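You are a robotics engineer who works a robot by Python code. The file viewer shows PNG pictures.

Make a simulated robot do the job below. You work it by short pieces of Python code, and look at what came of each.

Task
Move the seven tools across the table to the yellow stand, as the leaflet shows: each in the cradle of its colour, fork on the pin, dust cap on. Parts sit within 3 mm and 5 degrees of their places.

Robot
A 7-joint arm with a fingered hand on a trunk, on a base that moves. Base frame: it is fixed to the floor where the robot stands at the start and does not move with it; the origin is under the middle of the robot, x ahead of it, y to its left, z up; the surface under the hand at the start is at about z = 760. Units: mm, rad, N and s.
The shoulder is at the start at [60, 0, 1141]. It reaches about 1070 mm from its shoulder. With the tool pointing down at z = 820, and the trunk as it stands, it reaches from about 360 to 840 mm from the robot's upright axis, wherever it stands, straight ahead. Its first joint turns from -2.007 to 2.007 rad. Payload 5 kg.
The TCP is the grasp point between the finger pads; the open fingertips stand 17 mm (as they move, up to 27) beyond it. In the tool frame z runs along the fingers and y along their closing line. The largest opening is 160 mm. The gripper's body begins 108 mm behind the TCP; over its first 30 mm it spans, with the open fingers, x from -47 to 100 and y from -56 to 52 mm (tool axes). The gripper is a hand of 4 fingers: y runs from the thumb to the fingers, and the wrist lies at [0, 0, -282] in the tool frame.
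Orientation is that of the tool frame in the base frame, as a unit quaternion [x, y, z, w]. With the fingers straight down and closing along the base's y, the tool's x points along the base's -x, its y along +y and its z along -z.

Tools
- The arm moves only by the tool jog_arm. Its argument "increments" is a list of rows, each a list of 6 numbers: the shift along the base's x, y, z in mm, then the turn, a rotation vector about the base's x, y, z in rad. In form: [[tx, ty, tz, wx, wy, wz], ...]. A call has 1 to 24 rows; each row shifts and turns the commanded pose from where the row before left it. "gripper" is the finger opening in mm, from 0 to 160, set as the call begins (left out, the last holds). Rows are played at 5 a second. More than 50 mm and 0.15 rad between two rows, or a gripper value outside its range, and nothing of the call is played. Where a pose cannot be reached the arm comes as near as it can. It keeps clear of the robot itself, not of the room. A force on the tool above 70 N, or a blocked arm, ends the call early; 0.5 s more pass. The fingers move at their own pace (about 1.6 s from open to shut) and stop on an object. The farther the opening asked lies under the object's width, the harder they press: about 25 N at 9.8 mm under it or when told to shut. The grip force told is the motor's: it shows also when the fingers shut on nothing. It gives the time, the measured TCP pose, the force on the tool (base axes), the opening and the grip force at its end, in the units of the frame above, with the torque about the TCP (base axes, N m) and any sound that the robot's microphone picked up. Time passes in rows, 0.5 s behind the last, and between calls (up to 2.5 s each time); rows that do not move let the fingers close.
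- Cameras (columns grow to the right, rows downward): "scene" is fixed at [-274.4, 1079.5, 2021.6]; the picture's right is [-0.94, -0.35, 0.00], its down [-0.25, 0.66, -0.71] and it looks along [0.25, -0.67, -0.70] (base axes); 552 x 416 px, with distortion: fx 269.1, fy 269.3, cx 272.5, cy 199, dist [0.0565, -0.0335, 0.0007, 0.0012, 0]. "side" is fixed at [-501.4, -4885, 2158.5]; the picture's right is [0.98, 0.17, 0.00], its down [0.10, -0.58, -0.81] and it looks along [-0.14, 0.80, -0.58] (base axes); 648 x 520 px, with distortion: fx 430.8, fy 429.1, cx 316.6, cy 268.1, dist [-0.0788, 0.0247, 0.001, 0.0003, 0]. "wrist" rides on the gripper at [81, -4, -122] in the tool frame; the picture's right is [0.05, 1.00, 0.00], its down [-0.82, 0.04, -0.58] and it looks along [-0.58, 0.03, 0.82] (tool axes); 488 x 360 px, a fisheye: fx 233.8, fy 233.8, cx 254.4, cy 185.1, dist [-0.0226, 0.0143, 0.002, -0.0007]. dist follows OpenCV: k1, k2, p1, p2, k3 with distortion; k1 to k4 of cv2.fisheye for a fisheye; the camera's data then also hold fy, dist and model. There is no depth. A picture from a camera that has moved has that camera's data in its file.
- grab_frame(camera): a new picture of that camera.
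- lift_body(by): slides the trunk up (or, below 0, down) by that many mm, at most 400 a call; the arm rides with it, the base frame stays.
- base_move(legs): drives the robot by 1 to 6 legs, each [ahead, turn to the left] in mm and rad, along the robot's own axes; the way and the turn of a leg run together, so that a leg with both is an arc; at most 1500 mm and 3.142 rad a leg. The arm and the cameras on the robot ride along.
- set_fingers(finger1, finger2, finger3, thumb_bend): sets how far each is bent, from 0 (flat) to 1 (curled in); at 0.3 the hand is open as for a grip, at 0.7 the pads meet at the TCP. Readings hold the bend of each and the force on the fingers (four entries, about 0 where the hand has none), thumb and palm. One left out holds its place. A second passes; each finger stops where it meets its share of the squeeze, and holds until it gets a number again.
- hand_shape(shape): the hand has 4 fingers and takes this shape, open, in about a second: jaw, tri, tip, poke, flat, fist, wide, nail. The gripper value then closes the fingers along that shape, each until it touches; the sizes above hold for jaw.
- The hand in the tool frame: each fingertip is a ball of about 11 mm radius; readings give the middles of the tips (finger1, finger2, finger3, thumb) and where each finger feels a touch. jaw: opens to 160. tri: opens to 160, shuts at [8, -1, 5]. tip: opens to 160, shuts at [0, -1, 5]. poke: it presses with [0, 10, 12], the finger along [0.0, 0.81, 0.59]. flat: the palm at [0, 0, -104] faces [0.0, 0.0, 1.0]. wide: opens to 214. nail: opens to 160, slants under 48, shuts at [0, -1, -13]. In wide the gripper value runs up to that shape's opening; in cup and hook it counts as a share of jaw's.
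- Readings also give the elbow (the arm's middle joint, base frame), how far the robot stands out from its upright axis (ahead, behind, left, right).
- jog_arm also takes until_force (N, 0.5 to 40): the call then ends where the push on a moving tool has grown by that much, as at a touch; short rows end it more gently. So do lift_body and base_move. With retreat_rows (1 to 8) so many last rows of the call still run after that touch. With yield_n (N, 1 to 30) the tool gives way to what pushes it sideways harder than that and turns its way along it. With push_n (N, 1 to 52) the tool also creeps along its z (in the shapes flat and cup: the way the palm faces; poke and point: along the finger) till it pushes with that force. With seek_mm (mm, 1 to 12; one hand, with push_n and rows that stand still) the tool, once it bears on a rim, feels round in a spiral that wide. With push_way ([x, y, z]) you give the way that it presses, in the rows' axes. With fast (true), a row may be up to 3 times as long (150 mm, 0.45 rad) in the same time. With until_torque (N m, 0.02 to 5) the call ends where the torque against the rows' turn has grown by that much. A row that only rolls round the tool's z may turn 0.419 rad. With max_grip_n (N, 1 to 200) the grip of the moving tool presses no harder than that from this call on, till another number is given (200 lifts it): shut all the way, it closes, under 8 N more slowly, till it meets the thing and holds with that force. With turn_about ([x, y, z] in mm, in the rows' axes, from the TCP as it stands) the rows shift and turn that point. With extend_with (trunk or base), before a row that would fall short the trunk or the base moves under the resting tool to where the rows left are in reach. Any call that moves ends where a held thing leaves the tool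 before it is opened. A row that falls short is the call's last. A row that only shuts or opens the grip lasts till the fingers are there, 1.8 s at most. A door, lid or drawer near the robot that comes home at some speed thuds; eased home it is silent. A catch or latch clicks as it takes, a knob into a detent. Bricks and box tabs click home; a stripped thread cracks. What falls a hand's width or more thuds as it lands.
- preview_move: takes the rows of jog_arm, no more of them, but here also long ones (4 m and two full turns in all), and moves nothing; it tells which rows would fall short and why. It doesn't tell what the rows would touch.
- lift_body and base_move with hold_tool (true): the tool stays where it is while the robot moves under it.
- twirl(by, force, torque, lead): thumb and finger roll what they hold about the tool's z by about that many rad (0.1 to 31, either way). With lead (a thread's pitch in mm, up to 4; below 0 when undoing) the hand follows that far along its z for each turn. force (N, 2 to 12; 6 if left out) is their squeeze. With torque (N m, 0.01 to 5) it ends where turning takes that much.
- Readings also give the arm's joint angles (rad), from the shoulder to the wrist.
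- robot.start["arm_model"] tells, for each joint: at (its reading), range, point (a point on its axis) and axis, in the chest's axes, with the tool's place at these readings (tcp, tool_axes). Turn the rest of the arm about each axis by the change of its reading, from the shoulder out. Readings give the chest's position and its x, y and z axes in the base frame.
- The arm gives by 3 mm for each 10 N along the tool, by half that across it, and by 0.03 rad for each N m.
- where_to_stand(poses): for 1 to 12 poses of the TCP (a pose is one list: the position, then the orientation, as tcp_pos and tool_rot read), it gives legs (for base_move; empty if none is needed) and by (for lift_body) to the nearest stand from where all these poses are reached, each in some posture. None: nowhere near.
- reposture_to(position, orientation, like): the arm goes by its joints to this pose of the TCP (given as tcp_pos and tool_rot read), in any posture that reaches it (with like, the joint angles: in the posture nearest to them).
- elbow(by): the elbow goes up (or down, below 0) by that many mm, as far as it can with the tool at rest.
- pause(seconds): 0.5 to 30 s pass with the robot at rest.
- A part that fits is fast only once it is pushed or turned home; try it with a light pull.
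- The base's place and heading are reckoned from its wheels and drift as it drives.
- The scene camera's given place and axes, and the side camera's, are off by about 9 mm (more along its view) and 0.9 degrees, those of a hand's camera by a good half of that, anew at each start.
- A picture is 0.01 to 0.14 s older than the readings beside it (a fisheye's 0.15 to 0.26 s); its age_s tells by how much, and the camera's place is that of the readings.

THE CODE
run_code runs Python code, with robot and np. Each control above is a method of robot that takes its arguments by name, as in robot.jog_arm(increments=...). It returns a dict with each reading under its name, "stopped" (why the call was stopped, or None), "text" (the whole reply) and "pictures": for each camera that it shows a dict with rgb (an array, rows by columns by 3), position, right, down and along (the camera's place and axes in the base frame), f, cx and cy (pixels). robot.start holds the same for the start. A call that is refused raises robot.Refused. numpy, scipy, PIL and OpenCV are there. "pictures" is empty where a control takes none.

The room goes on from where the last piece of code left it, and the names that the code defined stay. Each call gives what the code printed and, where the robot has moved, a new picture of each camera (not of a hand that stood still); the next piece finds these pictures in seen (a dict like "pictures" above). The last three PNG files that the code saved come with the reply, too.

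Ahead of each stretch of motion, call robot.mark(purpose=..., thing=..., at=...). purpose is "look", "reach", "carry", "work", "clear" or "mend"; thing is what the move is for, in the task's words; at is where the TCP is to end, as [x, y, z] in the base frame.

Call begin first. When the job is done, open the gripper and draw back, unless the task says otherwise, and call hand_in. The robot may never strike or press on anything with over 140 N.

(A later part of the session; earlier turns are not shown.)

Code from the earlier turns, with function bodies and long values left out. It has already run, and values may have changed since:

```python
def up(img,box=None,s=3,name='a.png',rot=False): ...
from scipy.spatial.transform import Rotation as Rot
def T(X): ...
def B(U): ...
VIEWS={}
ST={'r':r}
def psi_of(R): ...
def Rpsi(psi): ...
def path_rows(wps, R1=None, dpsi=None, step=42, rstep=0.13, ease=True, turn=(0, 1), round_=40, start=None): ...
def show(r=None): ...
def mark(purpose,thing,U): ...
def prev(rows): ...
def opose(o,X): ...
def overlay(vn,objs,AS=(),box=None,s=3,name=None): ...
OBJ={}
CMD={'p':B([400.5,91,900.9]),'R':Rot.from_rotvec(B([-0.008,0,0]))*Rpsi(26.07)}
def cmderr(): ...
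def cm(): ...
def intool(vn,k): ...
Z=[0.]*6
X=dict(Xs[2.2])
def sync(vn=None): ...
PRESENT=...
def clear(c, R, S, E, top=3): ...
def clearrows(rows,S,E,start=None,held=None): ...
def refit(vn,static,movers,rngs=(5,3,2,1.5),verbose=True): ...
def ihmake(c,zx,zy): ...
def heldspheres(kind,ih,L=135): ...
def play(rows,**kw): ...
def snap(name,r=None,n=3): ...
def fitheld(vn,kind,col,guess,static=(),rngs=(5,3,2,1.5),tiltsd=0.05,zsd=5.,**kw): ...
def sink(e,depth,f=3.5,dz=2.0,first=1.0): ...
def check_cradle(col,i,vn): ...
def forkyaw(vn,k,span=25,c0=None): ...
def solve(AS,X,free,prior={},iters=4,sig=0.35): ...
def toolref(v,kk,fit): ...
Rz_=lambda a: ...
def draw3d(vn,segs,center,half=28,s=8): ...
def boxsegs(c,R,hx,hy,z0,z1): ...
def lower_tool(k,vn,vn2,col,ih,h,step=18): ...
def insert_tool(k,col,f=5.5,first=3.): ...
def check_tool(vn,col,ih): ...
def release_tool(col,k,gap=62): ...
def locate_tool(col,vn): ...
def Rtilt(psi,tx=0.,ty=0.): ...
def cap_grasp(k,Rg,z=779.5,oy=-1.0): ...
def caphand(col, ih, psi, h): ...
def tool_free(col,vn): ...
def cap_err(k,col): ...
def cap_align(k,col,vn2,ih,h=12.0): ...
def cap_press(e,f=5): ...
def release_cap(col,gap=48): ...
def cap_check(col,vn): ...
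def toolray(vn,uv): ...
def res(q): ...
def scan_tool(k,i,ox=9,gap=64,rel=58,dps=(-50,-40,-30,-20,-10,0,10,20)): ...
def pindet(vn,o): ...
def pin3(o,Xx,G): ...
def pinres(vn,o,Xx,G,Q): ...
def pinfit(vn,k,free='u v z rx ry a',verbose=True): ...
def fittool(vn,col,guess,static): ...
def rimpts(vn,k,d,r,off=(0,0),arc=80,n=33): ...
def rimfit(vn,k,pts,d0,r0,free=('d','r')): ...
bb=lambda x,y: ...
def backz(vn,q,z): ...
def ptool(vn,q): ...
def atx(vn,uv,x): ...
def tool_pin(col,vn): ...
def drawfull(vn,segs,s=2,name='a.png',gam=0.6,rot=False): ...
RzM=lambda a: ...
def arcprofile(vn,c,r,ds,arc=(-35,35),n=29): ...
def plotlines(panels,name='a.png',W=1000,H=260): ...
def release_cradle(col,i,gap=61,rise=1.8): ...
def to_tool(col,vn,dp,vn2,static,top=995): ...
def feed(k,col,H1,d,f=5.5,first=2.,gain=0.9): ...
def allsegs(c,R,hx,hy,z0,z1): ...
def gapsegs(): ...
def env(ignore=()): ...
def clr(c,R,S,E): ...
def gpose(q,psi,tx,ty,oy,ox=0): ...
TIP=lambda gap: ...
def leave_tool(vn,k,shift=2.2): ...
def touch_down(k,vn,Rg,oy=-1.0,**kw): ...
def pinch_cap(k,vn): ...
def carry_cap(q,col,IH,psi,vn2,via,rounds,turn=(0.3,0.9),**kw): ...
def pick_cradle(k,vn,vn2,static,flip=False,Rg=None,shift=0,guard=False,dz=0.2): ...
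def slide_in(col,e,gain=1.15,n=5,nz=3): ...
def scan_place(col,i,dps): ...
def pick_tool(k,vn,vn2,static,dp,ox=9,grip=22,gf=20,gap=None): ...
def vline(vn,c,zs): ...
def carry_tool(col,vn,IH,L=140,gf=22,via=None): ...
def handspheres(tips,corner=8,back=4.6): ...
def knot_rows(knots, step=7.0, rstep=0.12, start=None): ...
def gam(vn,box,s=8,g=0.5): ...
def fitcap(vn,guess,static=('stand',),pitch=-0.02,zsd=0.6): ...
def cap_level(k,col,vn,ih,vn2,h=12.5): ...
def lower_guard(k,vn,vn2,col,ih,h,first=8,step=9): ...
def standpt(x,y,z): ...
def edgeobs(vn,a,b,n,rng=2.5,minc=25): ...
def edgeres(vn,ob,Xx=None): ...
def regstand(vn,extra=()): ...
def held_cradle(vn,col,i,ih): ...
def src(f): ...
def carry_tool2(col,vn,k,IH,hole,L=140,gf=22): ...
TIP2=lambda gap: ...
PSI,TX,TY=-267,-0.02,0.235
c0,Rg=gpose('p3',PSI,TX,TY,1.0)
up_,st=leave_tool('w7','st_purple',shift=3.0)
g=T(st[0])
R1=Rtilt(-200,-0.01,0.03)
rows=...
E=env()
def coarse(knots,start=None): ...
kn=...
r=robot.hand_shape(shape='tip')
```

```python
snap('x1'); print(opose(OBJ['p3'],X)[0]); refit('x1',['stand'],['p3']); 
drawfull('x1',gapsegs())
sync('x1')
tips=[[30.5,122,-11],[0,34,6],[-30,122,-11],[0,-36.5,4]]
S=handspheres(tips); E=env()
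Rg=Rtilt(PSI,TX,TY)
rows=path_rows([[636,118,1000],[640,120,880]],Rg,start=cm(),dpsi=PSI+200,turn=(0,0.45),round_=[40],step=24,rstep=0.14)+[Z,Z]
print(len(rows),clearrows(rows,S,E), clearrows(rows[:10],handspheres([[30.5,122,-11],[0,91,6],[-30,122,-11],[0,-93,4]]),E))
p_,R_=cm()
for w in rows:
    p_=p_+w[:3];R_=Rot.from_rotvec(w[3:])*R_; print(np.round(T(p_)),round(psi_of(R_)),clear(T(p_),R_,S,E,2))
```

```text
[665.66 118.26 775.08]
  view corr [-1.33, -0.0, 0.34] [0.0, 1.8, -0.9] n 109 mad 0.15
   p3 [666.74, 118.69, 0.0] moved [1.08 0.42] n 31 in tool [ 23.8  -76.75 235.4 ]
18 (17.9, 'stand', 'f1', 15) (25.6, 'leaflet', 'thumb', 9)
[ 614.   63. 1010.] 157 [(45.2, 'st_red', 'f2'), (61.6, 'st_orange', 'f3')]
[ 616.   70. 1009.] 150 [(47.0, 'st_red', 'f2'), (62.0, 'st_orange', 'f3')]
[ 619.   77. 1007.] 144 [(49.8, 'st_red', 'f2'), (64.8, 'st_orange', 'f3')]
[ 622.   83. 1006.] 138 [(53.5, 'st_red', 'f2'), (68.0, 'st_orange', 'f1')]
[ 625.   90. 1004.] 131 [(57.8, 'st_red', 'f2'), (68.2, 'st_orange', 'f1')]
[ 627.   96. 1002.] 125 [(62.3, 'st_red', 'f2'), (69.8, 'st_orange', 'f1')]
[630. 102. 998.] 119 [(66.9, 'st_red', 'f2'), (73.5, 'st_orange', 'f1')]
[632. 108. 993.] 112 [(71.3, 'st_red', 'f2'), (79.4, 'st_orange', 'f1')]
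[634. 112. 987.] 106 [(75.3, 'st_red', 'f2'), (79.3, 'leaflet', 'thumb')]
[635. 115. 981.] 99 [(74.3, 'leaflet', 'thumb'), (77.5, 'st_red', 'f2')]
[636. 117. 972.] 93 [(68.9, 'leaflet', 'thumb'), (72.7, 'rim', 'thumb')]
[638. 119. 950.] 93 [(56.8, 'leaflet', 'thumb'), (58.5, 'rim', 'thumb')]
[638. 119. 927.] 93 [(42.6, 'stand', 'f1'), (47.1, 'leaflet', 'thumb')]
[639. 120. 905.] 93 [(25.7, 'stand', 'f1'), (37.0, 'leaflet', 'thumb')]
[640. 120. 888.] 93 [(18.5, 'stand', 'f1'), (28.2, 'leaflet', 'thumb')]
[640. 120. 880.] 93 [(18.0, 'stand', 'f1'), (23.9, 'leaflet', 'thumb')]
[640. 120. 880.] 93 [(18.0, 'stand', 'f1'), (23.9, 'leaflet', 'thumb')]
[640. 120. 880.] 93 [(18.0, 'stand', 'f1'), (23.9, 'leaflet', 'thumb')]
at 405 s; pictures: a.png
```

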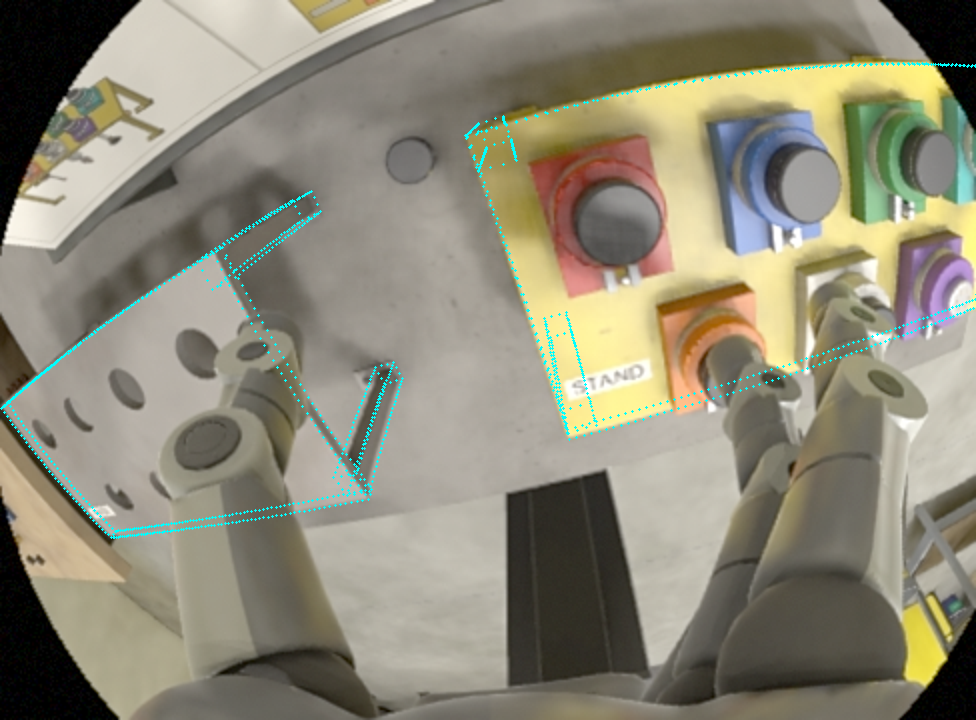

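```python
r=play(rows,gripper=47); show(); cmderr(); print(r['fingertips'])
if r['stopped']: raise RuntimeError('stopped')
snap('x2'); refit('x2',['stand'],['p3']); drawfull('x2',gapsegs())
```

```text
t 409.1 stop None T [639.1 119.7 879.7] psi 92.95 zdir [  -6. -233.] F [ 0.   1.1 -0.2] M [-0.   -0.02 -0.02] gap 46.7 gf 0.1
    ['mean force: [-0.01, -0.27, -0.49]', "joints allow a turn about the tool's z of: [1.396, -6.283]"]
   meas-cmd [-0.91 -0.31 -0.3 ] [ 0.1 -1.9 -2.9]
[[29.2, 124.9, -15.3], [0.1, 35.0, 5.7], [-29.7, 121.9, -13.4], [0.3, -34.9, 4.1]]
  view corr [0.64, 0.01, 0.44] [-0.4, 0.6, 0.0] n 49 mad 0.16
   p3 [666.74, 118.07, 0.0] moved [-0.   -0.62] n 41 in tool [-22.55 -29.45 102.25]
at 409 s; pictures: scene, wrist, side, a.png
```

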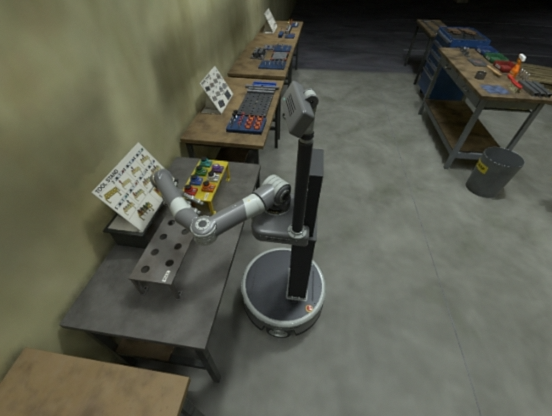

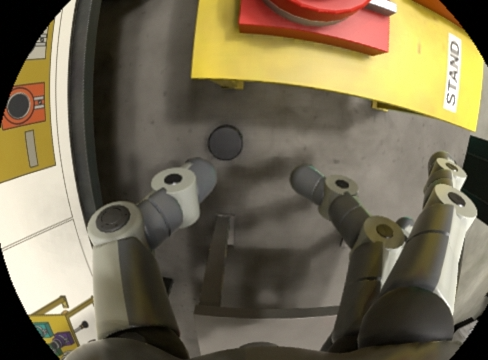

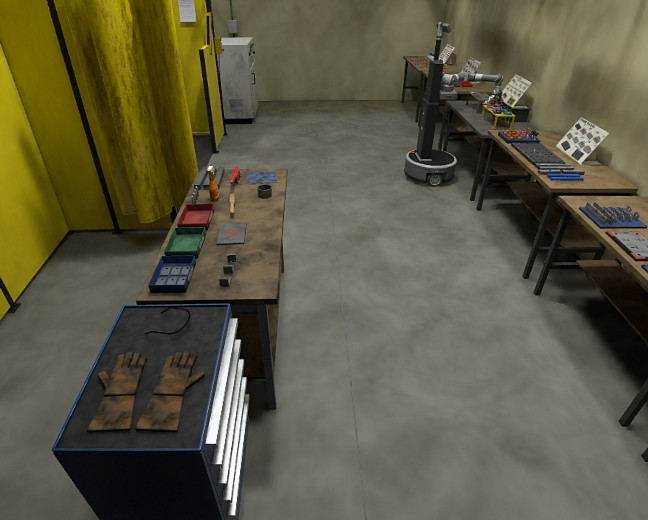

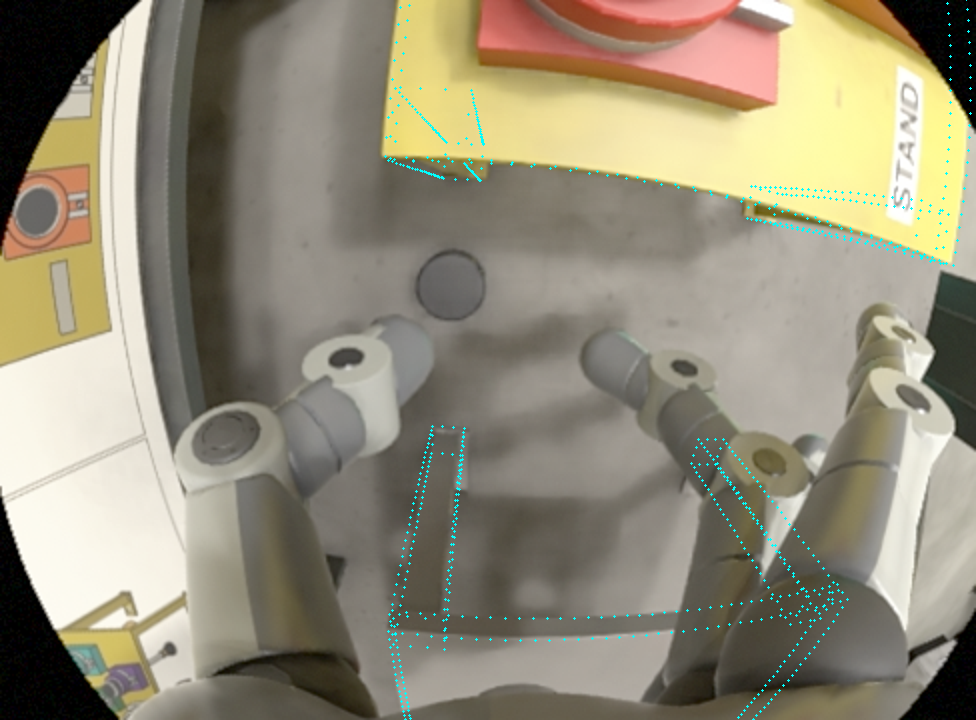

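```python
r=ST['r']; print('elbow',T(np.array(r['elbow'])),r['joint angles'])
sync('x2'); S=handspheres(r['fingertips']); E=env()
c0,Rg=gpose('p3',PSI,TX,TY,1.0); print(c0,T(CMD['p']))
kn=[(641,119,835,PSI,TX,TY),(645,117.5,818,PSI,TX,TY),(654,117.5,806,PSI,TX,TY),(c0[0]-3,118.3,799,PSI,TX,TY)]
rows=knot_rows(kn,step=5)+[Z,Z]
p_,R_=cm()
for w in rows:
    p_=p_+w[:3];R_=Rot.from_rotvec(w[3:])*R_; print(np.round(T(p_),1),clear(T(p_),R_,S,E,4))
print(len(rows)); print(prev(rows))
```

```text
elbow [ 334.77  435.6  1119.7 ] [-0.899, 1.625, -1.662, 1.719, 0.873, 1.817, 1.73]
[664.78 119.13 779.4 ] [639.11 118.61 880.28]
[639.1 118.7 875.3] [(18.9, 'stand', 'f1'), (23.3, 'leaflet', 'thumb'), (25.0, 'rim', 'thumb'), (26.8, 'sl1', 'f1')]
[639.2 118.8 870.3] [(19.0, 'stand', 'f1'), (21.8, 'leaflet', 'thumb'), (22.6, 'rim', 'thumb'), (26.7, 'sl1', 'f1')]
[639.3 118.9 865.4] [(19.1, 'stand', 'f1'), (20.7, 'rim', 'thumb'), (20.9, 'leaflet', 'thumb'), (26.8, 'sl1', 'f1')]
[639.5 118.9 860.5] [(19.4, 'rim', 'thumb'), (19.9, 'stand', 'f1'), (20.6, 'leaflet', 'thumb'), (26.9, 'sl1', 'f1')]
[639.7 119.  855.5] [(18.8, 'rim', 'thumb'), (20.9, 'leaflet', 'thumb'), (21.1, 'stand', 'f1'), (27.0, 'sl1', 'f1')]
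[639.9 119.  850.7] [(18.5, 'rim', 'thumb'), (21.9, 'leaflet', 'thumb'), (22.4, 'stand', 'f1'), (27.2, 'sl1', 'f1')]
[640.2 119.  845.8] [(18.3, 'rim', 'thumb'), (23.4, 'leaflet', 'thumb'), (23.6, 'stand', 'f1'), (27.4, 'sl1', 'f1')]
[640.6 119.  841. ] [(17.9, 'rim', 'thumb'), (24.7, 'leaflet', 'thumb'), (24.8, 'stand', 'f1'), (26.9, 'rack', 'body')]
[640.9 119.  836.1] [(17.7, 'rim', 'thumb'), (23.4, 'rack', 'body'), (26.0, 'stand', 'f1'), (26.2, 'leaflet', 'thumb')]
[641.4 118.8 831.3] [(18.0, 'rim', 'thumb'), (20.5, 'rack', 'body'), (26.0, 'st_red', 'cam'), (26.1, 'rl2', 'body')]
[642.4 118.3 826.4] [(18.5, 'rack', 'body'), (18.6, 'rim', 'thumb'), (23.3, 'rl2', 'body'), (24.0, 'st_red', 'cam')]
[643.7 117.7 821.6] [(17.4, 'rack', 'body'), (19.2, 'rim', 'thumb'), (21.1, 'rl2', 'body'), (21.6, 'st_red', 'cam')]
[645.3 117.5 817.2] [(16.8, 'rack', 'body'), (19.1, 'rim', 'thumb'), (19.3, 'st_red', 'cam'), (19.5, 'rl2', 'body')]
[647.8 117.5 813. ] [(16.0, 'rack', 'body'), (18.1, 'st_red', 'cam'), (18.3, 'rim', 'thumb'), (18.6, 'rl2', 'body')]
[651.1 117.5 809.2] [(15.2, 'rack', 'body'), (16.6, 'rim', 'thumb'), (17.0, 'p3', 'thumb'), (18.0, 'rl2', 'body')]
[654.5 117.5 805.5] [(13.6, 'p3', 'thumb'), (14.7, 'rack', 'body'), (14.8, 'rim', 'thumb'), (17.1, 'rl2', 'body')]
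[658.  117.8 802.1] [(11.1, 'p3', 'thumb'), (12.5, 'rim', 'thumb'), (13.6, 'rack', 'body'), (15.5, 'box', 'thumb')]
[661.8 118.3 799. ] [(9.8, 'p3', 'thumb'), (10.3, 'rim', 'thumb'), (11.7, 'box', 'thumb'), (12.6, 'rack', 'body')]
[661.8 118.3 799. ] [(9.8, 'p3', 'thumb'), (10.3, 'rim', 'thumb'), (11.7, 'box', 'thumb'), (12.6, 'rack', 'body')]
[661.8 118.3 799. ] [(9.8, 'p3', 'thumb'), (10.3, 'rim', 'thumb'), (11.7, 'box', 'thumb'), (12.6, 'rack', 'body')]
20
every row is in reach
fingertips at the last pose, as now bent (base frame): [[512.0, 194.0, 823.0], [593.0, 240.0, 794.0], [500.0, 250.0, 807.0], [661.0, 257.0, 794.0]]
at 409 s; pictures: scene, wrist, side
```

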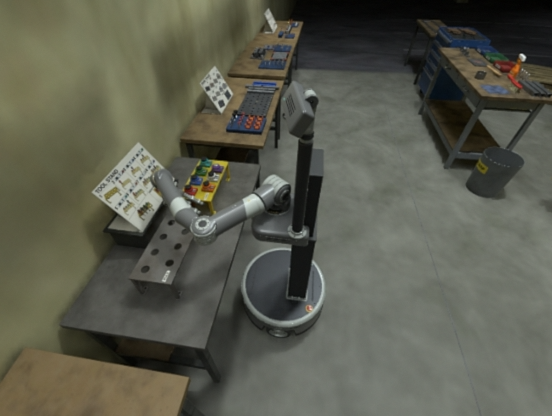

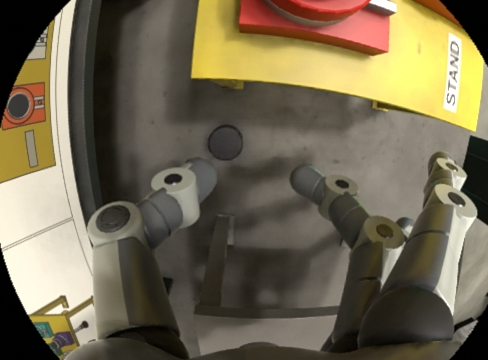

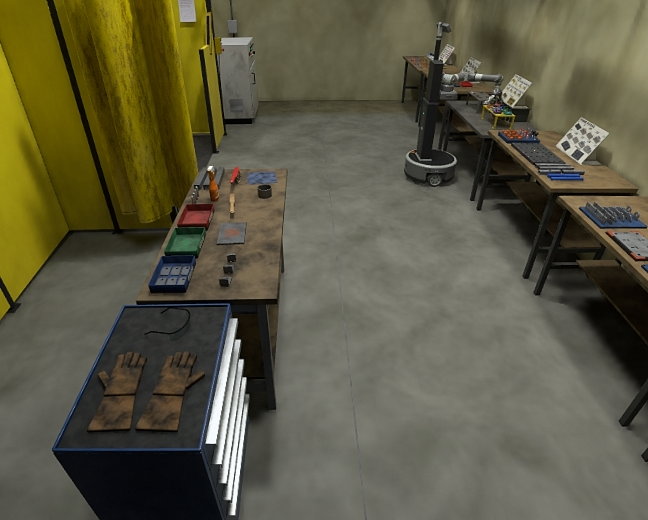

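```python
am=robot.start['arm_model']; print(am if len(str(am))<2500 else str(am)[:2500])
print(r['chest position'],r['chest axes'])
```

```text
{'at': [-0.23736, 0.19862, 0.4934, 1.67028, -0.54943, 1.54322, -1.27496], 'range': [[-1.95477, 1.95477], [-0.31416, 2.70526], [-2.56563, 2.56563], [0.03491, 2.56563], [-2.86234, 2.86234], [-2.86234, 2.86234], [-3.00197, 3.00197]], 'point': [[60.0, -0.1, -99.9], [60.0, -0.2, 0.1], [82.2, 5.2, 113.9], [162.9, 44.0, 372.5], [262.0, 130.8, 376.4], [450.5, 306.1, 304.2], [450.6, 306.2, 234.2]], 'axis': [[0.0, 0.0001, -1.0], [-0.2351, 0.972, 0.0001], [0.1917, 0.0462, 0.9804], [-0.6584, 0.7468, 0.0935], [0.7052, 0.6555, -0.2701], [-0.2525, 0.8288, -0.4993], [0.0001, 0.0011, -1.0]], 'slides': [False, False, False, False, False, False, False], 'tcp': [450.6, 306.4, 22.5], 'tool_axes': [[-1.0, -0.0001, -0.0001], [-0.0001, 1.0, 0.0011], [0.0001, 0.0011, -1.0]]}
[-17.3, 149.8, 1135.2] [[0.9744, 0.2246, -0.0001], [-0.2246, 0.9744, -0.0001], [0.0001, 0.0002, 1.0]]
at 409 s; pictures: none, as the robot has not moved
```

```python
AT=np.array(am['at']); PT=np.array(am['point']); AXS=np.array(am['axis']); AXS/=np.linalg.norm(AXS,axis=1)[:,None]
def fk(q,chest,axes):
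    Rc=np.array(axes).T; R=np.eye(3); t=np.zeros(3); pts=[]; ax=[]
    for i in range(7):
        p=R@PT[i]+t; a=R@AXS[i]; pts.append(p); ax.append(a)
        Ri=Rot.from_rotvec(a*(q[i]-AT[i])).as_matrix(); R=Ri@R; t=Ri@(t-p)+p
    tcp=R@np.array(am['tcp'])+t; Rt=R@np.array(am['tool_axes']).T
    return np.array(pts)@Rc.T+chest,np.array(ax)@Rc.T,Rc@tcp+chest,Rc@Rt
ch=np.array(r['chest position']); ca=r['chest axes']
def simulate(q,dp_,w=np.zeros(3),n=40):
    q=np.array(q,float)
    for i in range(n):
        P_,a,tcp,Rt=fk(q,ch,ca); J=np.vstack([np.cross(a,tcp-P_).T/300,a.T])
        q=q+np.linalg.pinv(J)@np.r_[dp_/n/300,w/n]
    return q
q1=[-0.738,1.005,-1.461,1.756,0.555,1.611,0.531]; q2=r['joint angles']
for q in(q1,q2):
    P_,a,tcp,Rt=fk(q,ch,ca); print(np.round([T(p) for p in P_]),np.round(T(tcp)))
P1,a,t1,R1_=fk(q1,ch,ca); P2,a,t2,R2_=fk(q2,ch,ca)
qs=simulate(q1,t2-t1,Rot.from_matrix(R2_@R1_.T).as_rotvec()); print('sim',np.round(qs,2),'real',q2,T(fk(qs,ch,ca)[0][3]))
q3=simulate(q2,B(np.array([25,0,-102.]))); P_,a,tcp,Rt=fk(q3,ch,ca); print(np.round(q3,2),np.round([T(p) for p in P_]))
```

```text
[[  73.  152. 1035.]
 [  73.  152. 1135.]
 [ 144.  219. 1198.]
 [ 338.  351. 1339.]
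 [ 443.  271. 1335.]
 [ 605.   65. 1285.]
 [ 606.   63. 1215.]] [ 612.   59. 1003.]
[[  73.  152. 1035.]
 [  73.  152. 1135.]
 [ 143.  244. 1129.]
 [ 337.  436. 1118.]
 [ 453.  375. 1129.]
 [ 641.  186. 1155.]
 [ 640.  170. 1087.]] [640. 121. 881.]
sim [-0.91  1.58 -1.63  1.72  0.86  1.75  1.76] real [-0.899, 1.625, -1.662, 1.719, 0.873, 1.817, 1.73] [ 335.44  438.49 1132.73]
[-0.85  1.8  -1.59  1.6   1.08  1.74  1.84] [[  73.  152. 1035.]
 [  73.  152. 1135.]
 [ 145.  239. 1109.]
 [ 344.  417. 1050.]
 [ 465.  362. 1045.]
 [ 665.  186. 1053.]
 [ 665.  170.  985.]]
at 409 s; pictures: none, as the robot has not moved
```

```python
r=play(rows,until_force=4); show(); cmderr(); print(r['fingertips'],r['finger forces'],T(np.array(r['elbow'])))
snap('x3'); refit('x3',[],['p3']); drawfull('x3',gapsegs())
overlay('x3',[OBJ['p3']],[],box=(170,100,340,240),s=5,name='z.png')
```

```text
t 413.3 stop None T [662.1 118.9 799.4] psi 92.95 zdir [  -6. -233.] F [-0.5  0.1  0.3] M [ 0.01 -0.01 -0.03] gap 46.7 gf 0.2
    ['mean force: [-0.06, -0.24, -0.1]', "joints allow a turn about the tool's z of: [0.873, -6.283]"]
   meas-cmd [0.31 0.59 0.4 ] [ 0.1 -1.9 -2.9]
[[29.2, 124.9, -15.3], [0.1, 35.0, 5.7], [-29.7, 121.9, -13.4], [0.3, -34.9, 4.1]] [0.0, 0.0, 0.0, 0.0, 0.1, 0.1] [ 345.41  417.21 1063.9 ]
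  view corr [-0.0, -0.0, -0.53] [-0.1, -0.0, -0.0] n 33 mad 0.16
   p3 [667.75, 119.68, 0.0] moved [1.01 1.62] n 33 in tool [-5.91 -4.54 21.96]
at 413 s; pictures: scene, wrist, side, a.png, z.png
```

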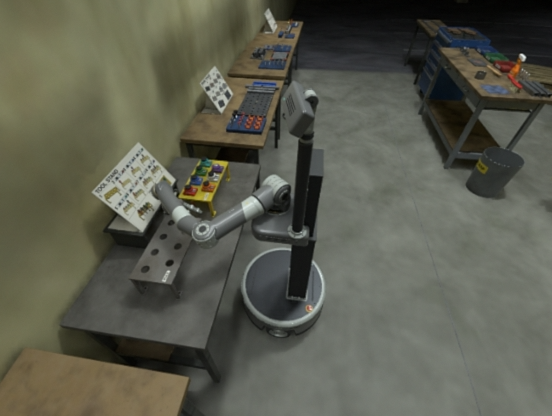

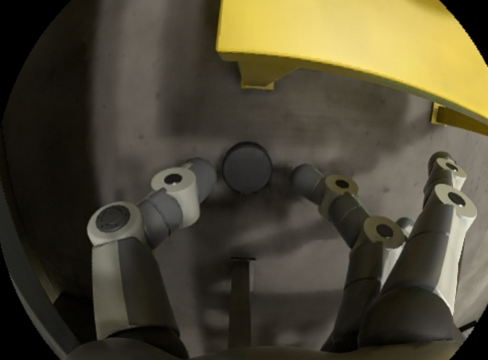

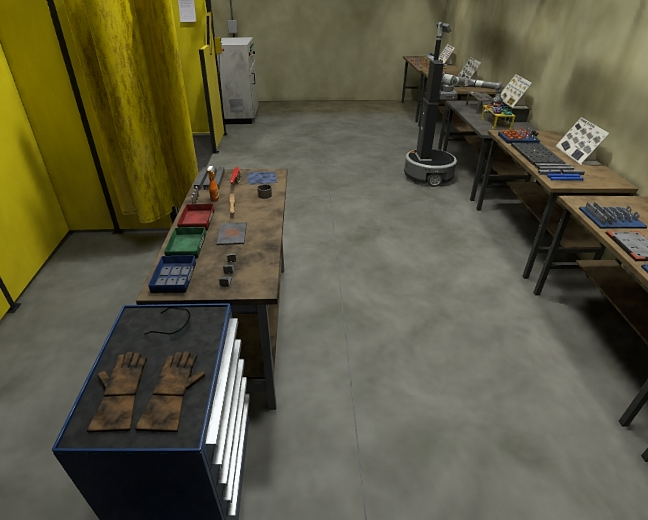

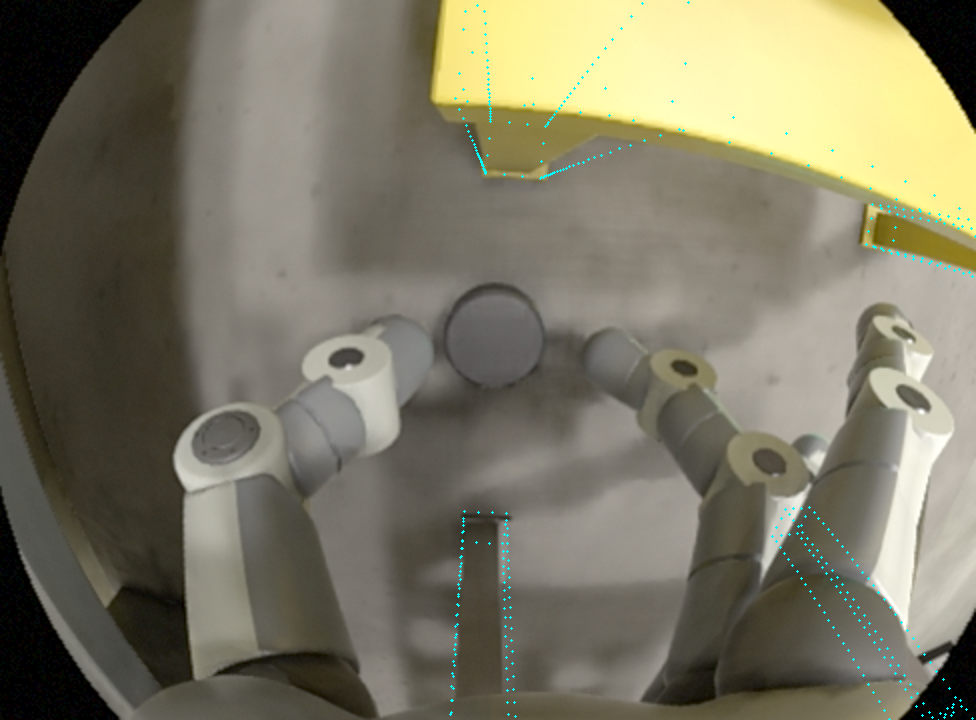

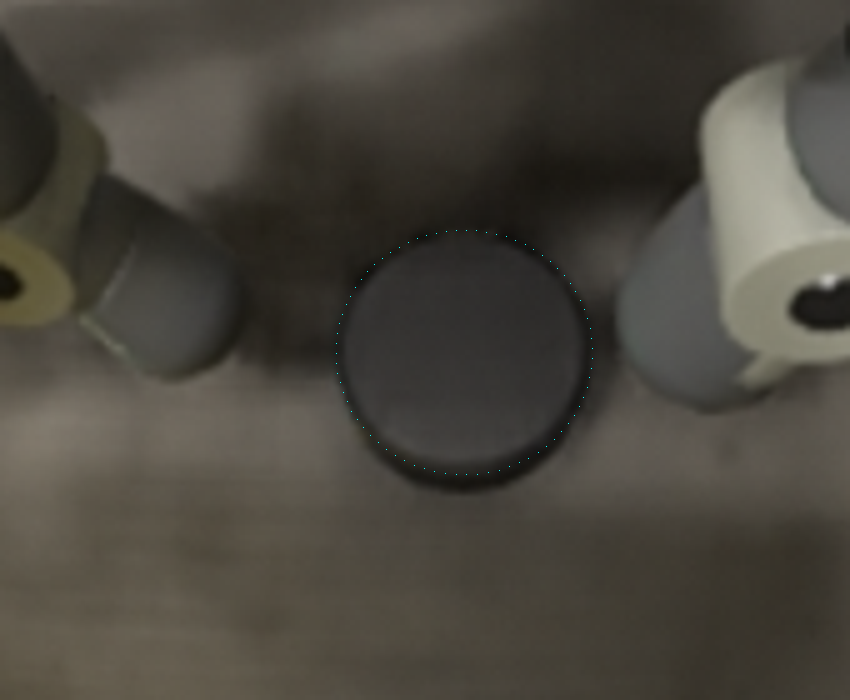

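```python
g=cap_grasp('p3',Rg,oy=-0.3); print(g, clear(g-[0,0,1.5],Rg,S,env(),6))
r=touch_down('p3','x3',Rg,oy=-0.3)
snap('x4'); refit('x4',[],['p3']); print(intool('x4','p3'))
overlay('x4',[OBJ['p3']],[],box=(170,100,340,240),s=5,name='z.png')
```

```text
[667.49 120.84 779.37] [(2.4, 'stand', 'cam'), (3.4, 'p3', 'thumb'), (6.0, 'box', 'thumb'), (6.0, 'rack', 'body'), (8.4, 'rl2', 'body'), (8.7, 'sl2', 'cam')]
t 415.5 stop stopped in row 9: the force on the tool changed by as much as was asked; the commanded pose now lies on the row's line, as far along as the tool got T [665.5 122.2 779.6] psi 92.93 zdir [  -4. -234.] F [-0.5  0.1  0.9] M [ 0.02 -0.05  0.01] gap 46.6 gf 0.2
    ['touch: [-, -, -, [-7.7, -41.3, 19.0]]', "joints allow a turn about the tool's z of: [0.698, -6.283]", "stopped in row 9: the force on the tool changed by as much as was asked; the commanded pose now lies on the row's line, as far along as the tool got"]
[0.0, 0.1, 0.2, 0.1, 1.2, 0.1] [None, None, None, [-7.7, -41.3, 19.0]]
  view corr [-0.0, -0.0, -0.28] [-0.1, -0.0, -0.0] n 33 mad 0.24
   p3 [668.37, 119.34, 0.0] moved [ 0.61 -0.34] n 33 in tool [0.88 0.22 5.12]
(array([0.88, 0.22, 5.12]), array([[ 0.05, -0.97,  0.23],
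       [-1.  , -0.05,  0.02],
       [-0.  , -0.23, -0.97]]))
at 416 s; pictures: scene, wrist, side, z.png
```

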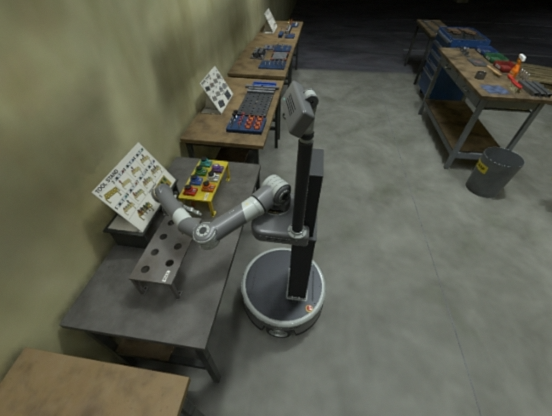

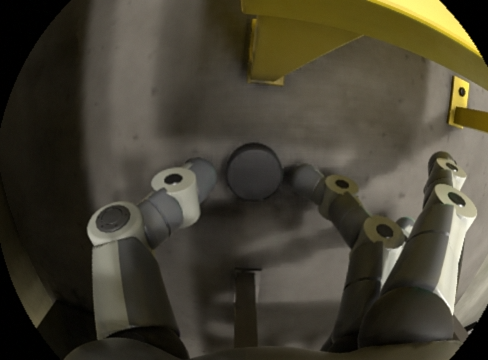

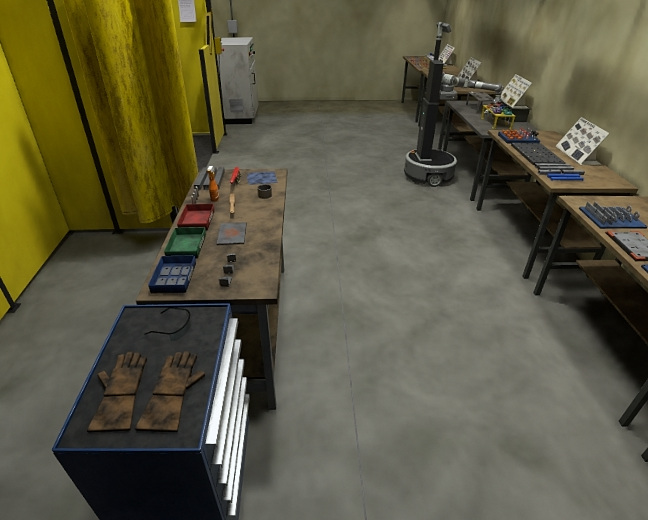

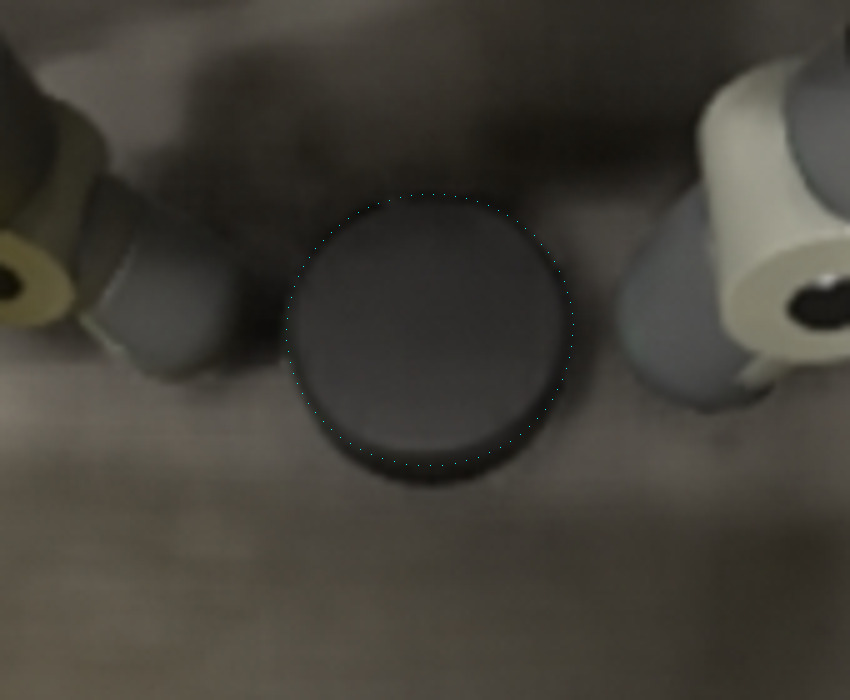

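```python
r=play([Z],gripper=24,max_grip_n=9); show(); print(r['fingertips'],r['finger forces'],r.get('touch'))
IH=ihmake([0.9,2.4,5.0],0.238,0.03)
snap('x4g'); kk,ih,AS=fitheld('x4g','cap','black',IH,[],tiltsd=0.03,zsd=1.0,rngs=(4,3,2,1.5))
overlay('x4g',[OBJ[kk]],AS,box=(170,100,340,240),s=5,name='a.png')
im=VIEWS['x4g']['rgb'].astype(float); im2=np.clip((im/255)**0.55*255,0,255).astype(np.uint8)
up(im2,(190,120,330,220),7,'z.png',True)
```

```text
t 416.6 stop None T [665.5 122.1 779.3] psi 92.95 zdir [  -6. -233.] F [-0.2  0.1  0.1] M [-0.    0.03  0.  ] gap 37.1 gf 9.3
    ['mean force: [-0.02, 0.01, 0.55]', 'touch: [-, [-0.5, 18.5, 6.9], -, [-1.1, -19.5, 5.7]]', "joints allow a turn about the tool's z of: [0.698, -6.283]"]
[[29.8, 109.8, -4.2], [-0.1, 26.3, 5.2], [-30.6, 108.8, -2.0], [-0.3, -30.5, 2.7]] [0.0, 5.7, 0.0, 0.0, 5.6, 0.1] [None, [-0.5, 18.5, 6.9], None, [-1.1, -19.5, 5.7]]
  held [668.29, 121.19, 772.02, -86.79] tilt -122.5 -28.2 sd [ 0.15  0.17  0.54 11.35 17.91] n 70 mad 0.51 in tool [-1.68  0.2   7.52] [110.7  39.4] yaw -0.20
at 417 s; pictures: scene, wrist, side, a.png, z.png
```

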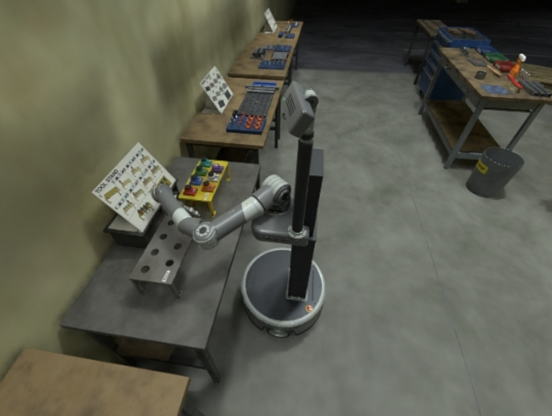

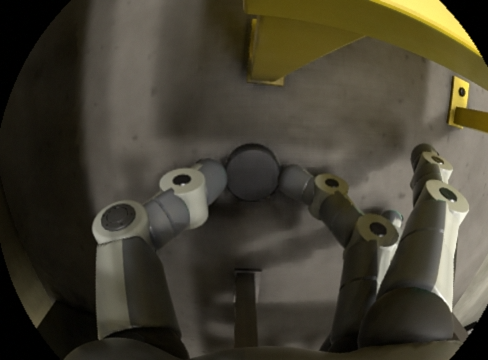

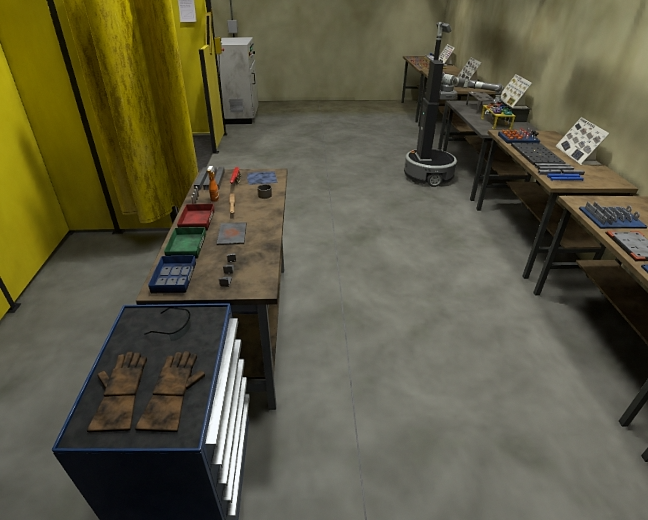

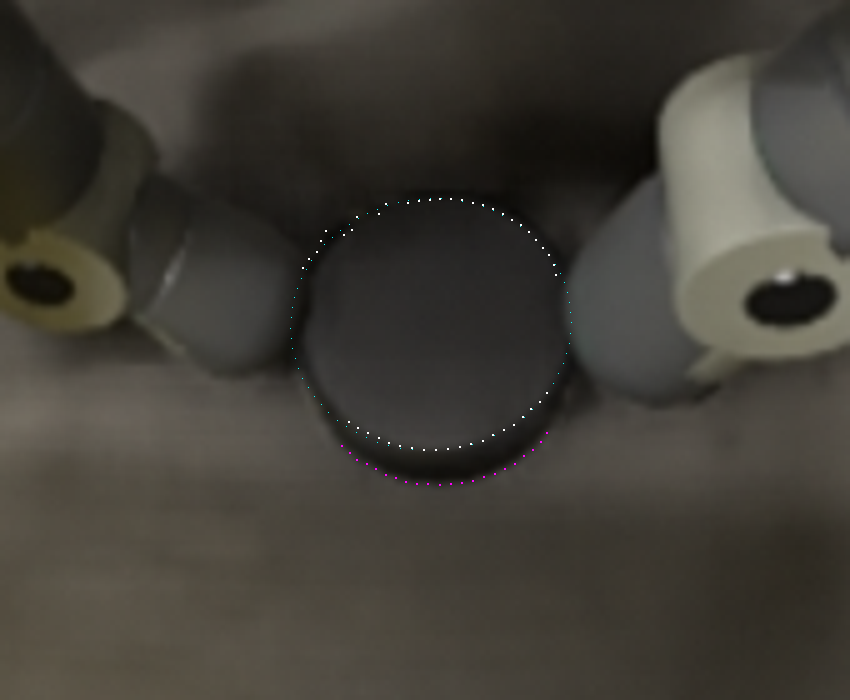

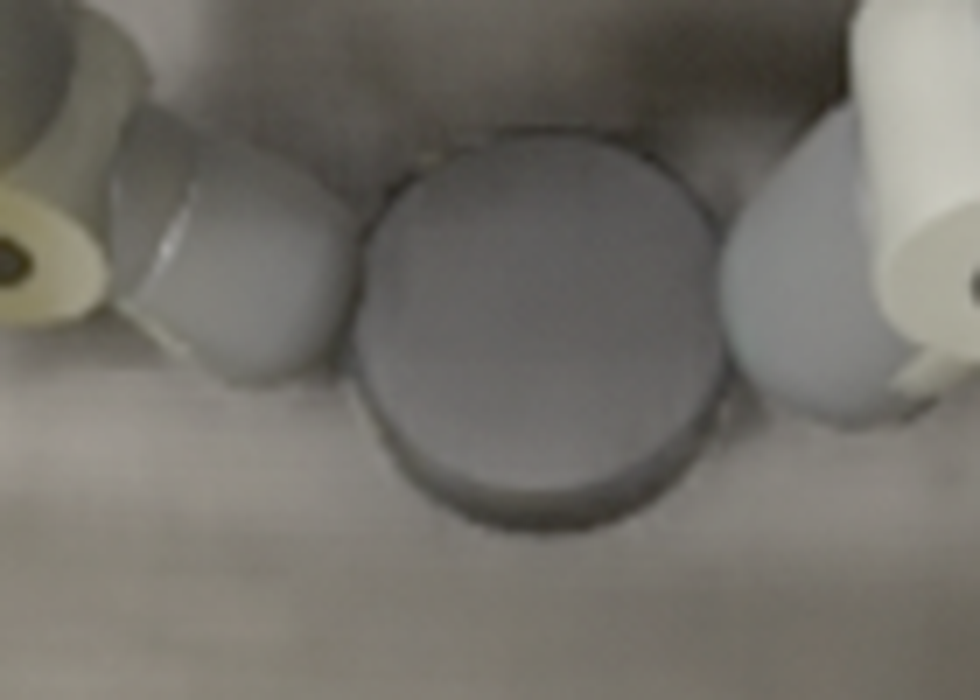

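```python
IH=ihmake([0.7,0.0,5.0],0.238,0.025)
PRESENT.discard('p3'); sync(); g0=T(CMD['p']); print(g0)
hp,hR=caphand('purple',IH,PSI+360,32); print(hp,psi_of(hR),(Rpsi(93).inv()*hR).as_rotvec())
steps=[[0,0,4],[-0.5,-0.8,6],[-3.5,-1.5,9],[-8,-1,11],[-8,0,15]]
up_=[list(map(float,np.r_[B(np.array(s_,float)),0,0,0])) for s_ in steps]
st=(CMD['p']+B(np.sum(steps,0)),CMD['R']); g1=T(st[0]); print(g1)
rows=up_+path_rows([[g1[0]-6,g1[1]+1,870],[634,119,1005],[hp[0],hp[1],1005],hp],hR,start=st,turn=(0.4,0.9),round_=[20,55,16],step=46)+[Z,Z]
S=handspheres(ST['r']['fingertips']); E=env(); p_,R_=cm()
SS=np.vstack([S,heldspheres('cap',IH)])
for w in rows:
    p_=p_+w[:3];R_=Rot.from_rotvec(w[3:])*R_; print(np.round(T(p_),1),clear(T(p_),R_,SS,E,3))
print(len(rows),clearrows(rows,S,E,held=heldspheres('cap',IH)))
q3=simulate(ST['r']['joint angles'],B(np.array([-30,0,225.]))); q4=simulate(q3,B(hp-[634,119,1005]))
for q in (q3,q4): print(np.round(q,2),np.round(T(fk(q,ch,ca)[0][3])))
print(prev(rows[:24]))
```

```text
[665.5  122.07 779.3 ]
[ 531.31 -228.42  972.93] 93.16802971369792 [-0.02  0.23  0.  ]
[645.5  118.77 824.3 ]
[665.5 122.1 783.3] [(5.7, 'rack', 'body'), (7.7, 'stand', 'cam'), (8.2, 'rl2', 'body')]
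[665.  121.3 789.3] [(7.8, 'rack', 'body'), (10.6, 'box', 'thumb'), (10.7, 'rl2', 'body')]
[661.5 119.8 798.3] [(11.1, 'rack', 'body'), (11.5, 'rim', 'thumb'), (14.0, 'rl2', 'body')]
[653.5 118.8 809.3] [(14.1, 'rack', 'body'), (15.9, 'rim', 'thumb'), (16.9, 'rl2', 'body')]
[645.5 118.8 824.3] [(17.4, 'rack', 'body'), (18.8, 'rim', 'thumb'), (21.9, 'rl2', 'body')]
[642.7 119.2 845.9] [(17.9, 'rim', 'thumb'), (23.3, 'leaflet', 'thumb'), (24.3, 'stand', 'f1')]
[638.7 119.7 889.3] [(17.5, 'stand', 'f1'), (31.5, 'leaflet', 'thumb'), (34.6, 'rim', 'thumb')]
[636.9 119.4 932.8] [(41.2, 'stand', 'f1'), (50.0, 'sl2', 'held'), (53.2, 'rack', 'f3')]
[634.  115.3 975.9] [(68.0, 'st_red', 'held'), (68.2, 'stand', 'held'), (74.1, 's_red', 'held')]
[ 624.    85.  1002.8] [(54.2, 'st_red', 'held'), (75.0, 's_red', 'held'), (82.9, 'stand', 'held')]
[ 611.6   43.3 1005. ] [(36.1, 'st_red', 'held'), (61.2, 's_red', 'held'), (68.0, 'st_orange', 'f1')]
[ 599.3    1.6 1005. ] [(35.3, 'st_red', 'held'), (54.0, 'st_orange', 'f2'), (55.8, 's_red', 'held')]
[ 586.9  -40.2 1005. ] [(41.0, 'st_orange', 'f2'), (45.0, 'st_red', 'thumb'), (46.4, 'st_blue', 'held')]
[ 574.6  -82.  1005. ] [(39.7, 'st_blue', 'thumb'), (46.1, 'st_orange', 'held'), (51.2, 'st_white', 'held')]
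[ 562.2 -123.8 1005. ] [(36.8, 'st_white', 'held'), (46.7, 'st_blue', 'thumb'), (58.3, 'st_green', 'thumb')]
[ 549.9 -165.6 1005. ] [(37.0, 'st_white', 'held'), (46.9, 'st_green', 'thumb'), (56.0, 'st_purple', 'held')]
[ 537.5 -207.4 1005. ] [(41.1, 'st_purple', 'held'), (53.1, 'st_white', 'held'), (55.4, 'st_green', 'thumb')]
[ 531.3 -228.4  988.2] [(24.3, 'st_purple', 'held'), (42.9, 's_purple', 'f2'), (57.2, 'st_green', 'thumb')]
[ 531.3 -228.4  972.9] [(9.0, 'st_purple', 'held'), (27.7, 's_purple', 'f2'), (46.9, 's_green', 'thumb')]
[ 531.3 -228.4  972.9] [(9.0, 'st_purple', 'held'), (27.7, 's_purple', 'f2'), (46.9, 's_green', 'thumb')]
[ 531.3 -228.4  972.9] [(9.0, 'st_purple', 'held'), (27.7, 's_purple', 'f2'), (46.9, 's_green', 'thumb')]
21 (5.0, 'rack', 'body', 0)
[-0.89  1.4  -1.76  1.66  0.6   1.92  1.68] [ 335.  430. 1206.]
[-0.28  1.32 -1.62  1.73  0.8   1.61  1.18] [ 442.  225. 1234.]
every row is in reach
fingertips at the last pose, as now bent (base frame): [[469.0, -173.0, 987.0], [543.0, -126.0, 969.0], [455.0, -117.0, 972.0], [597.0, -111.0, 970.0]]
at 417 s; pictures: scene, wrist, side
```

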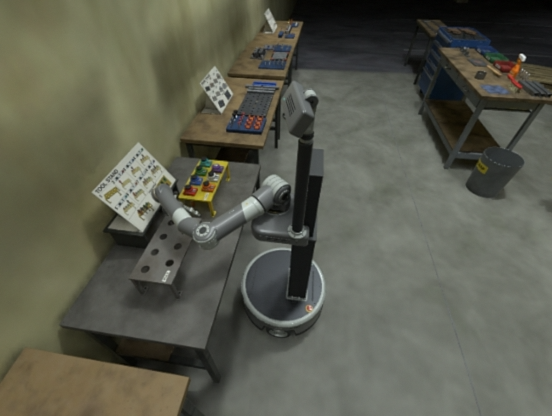

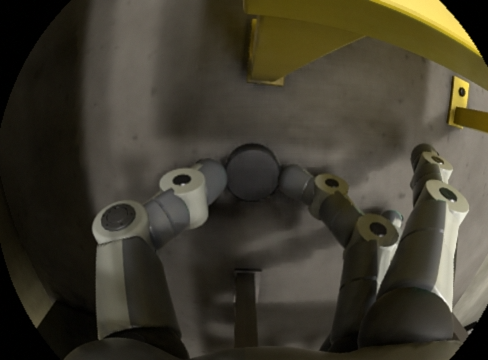

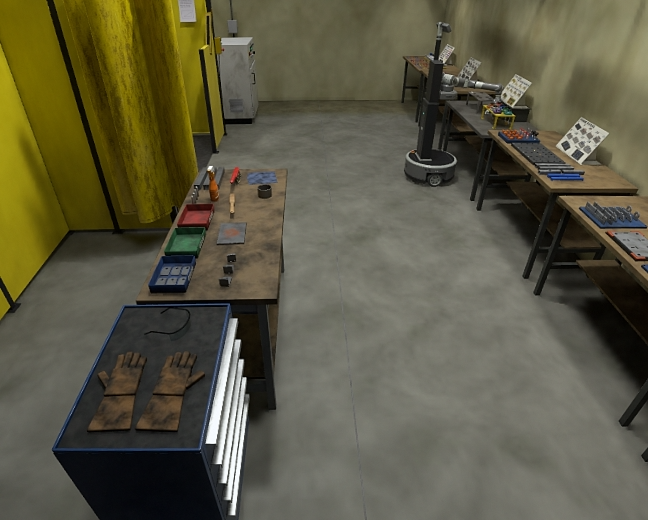

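```python
mark('carry','dust cap',hp-[0,0,17])
r=play(rows[:2]+[Z]); show(); print(r['fingertips'],r['finger forces'],r.get('touch'))
snap('x5')
a=VIEWS['x4g']['rgb'].astype(float); b=VIEWS['x5']['rgb'].astype(float)
gm=lambda im:np.clip((im/255)**0.55*255,0,255).astype(np.uint8)
up(gm(b),(190,120,330,220),7,'z.png',True)
```

```text
t 417.6 stop None T [667.8 120.5 790.5] psi 93.00 zdir [  -3. -233.] F [ 0.5 -0.3 -0.1] M [ 0.03 -0.01  0.01] gap 37.2 gf 8.5
    ['touch: [-, [-1.1, 18.1, 6.6], -, [-0.9, -20.0, 6.2]]', "joints allow a turn about the tool's z of: [0.698, -6.283]"]
[[30.4, 95.5, 5.5], [-0.1, 26.3, 5.2], [-29.7, 95.3, 4.2], [-0.3, -30.5, 2.7]] [0.0, 5.7, 0.0, 0.1, 5.7, 0.1] [None, [-1.1, 18.1, 6.6], None, [-0.9, -20.0, 6.2]]
at 418 s; pictures: scene, wrist, side, z.png
```

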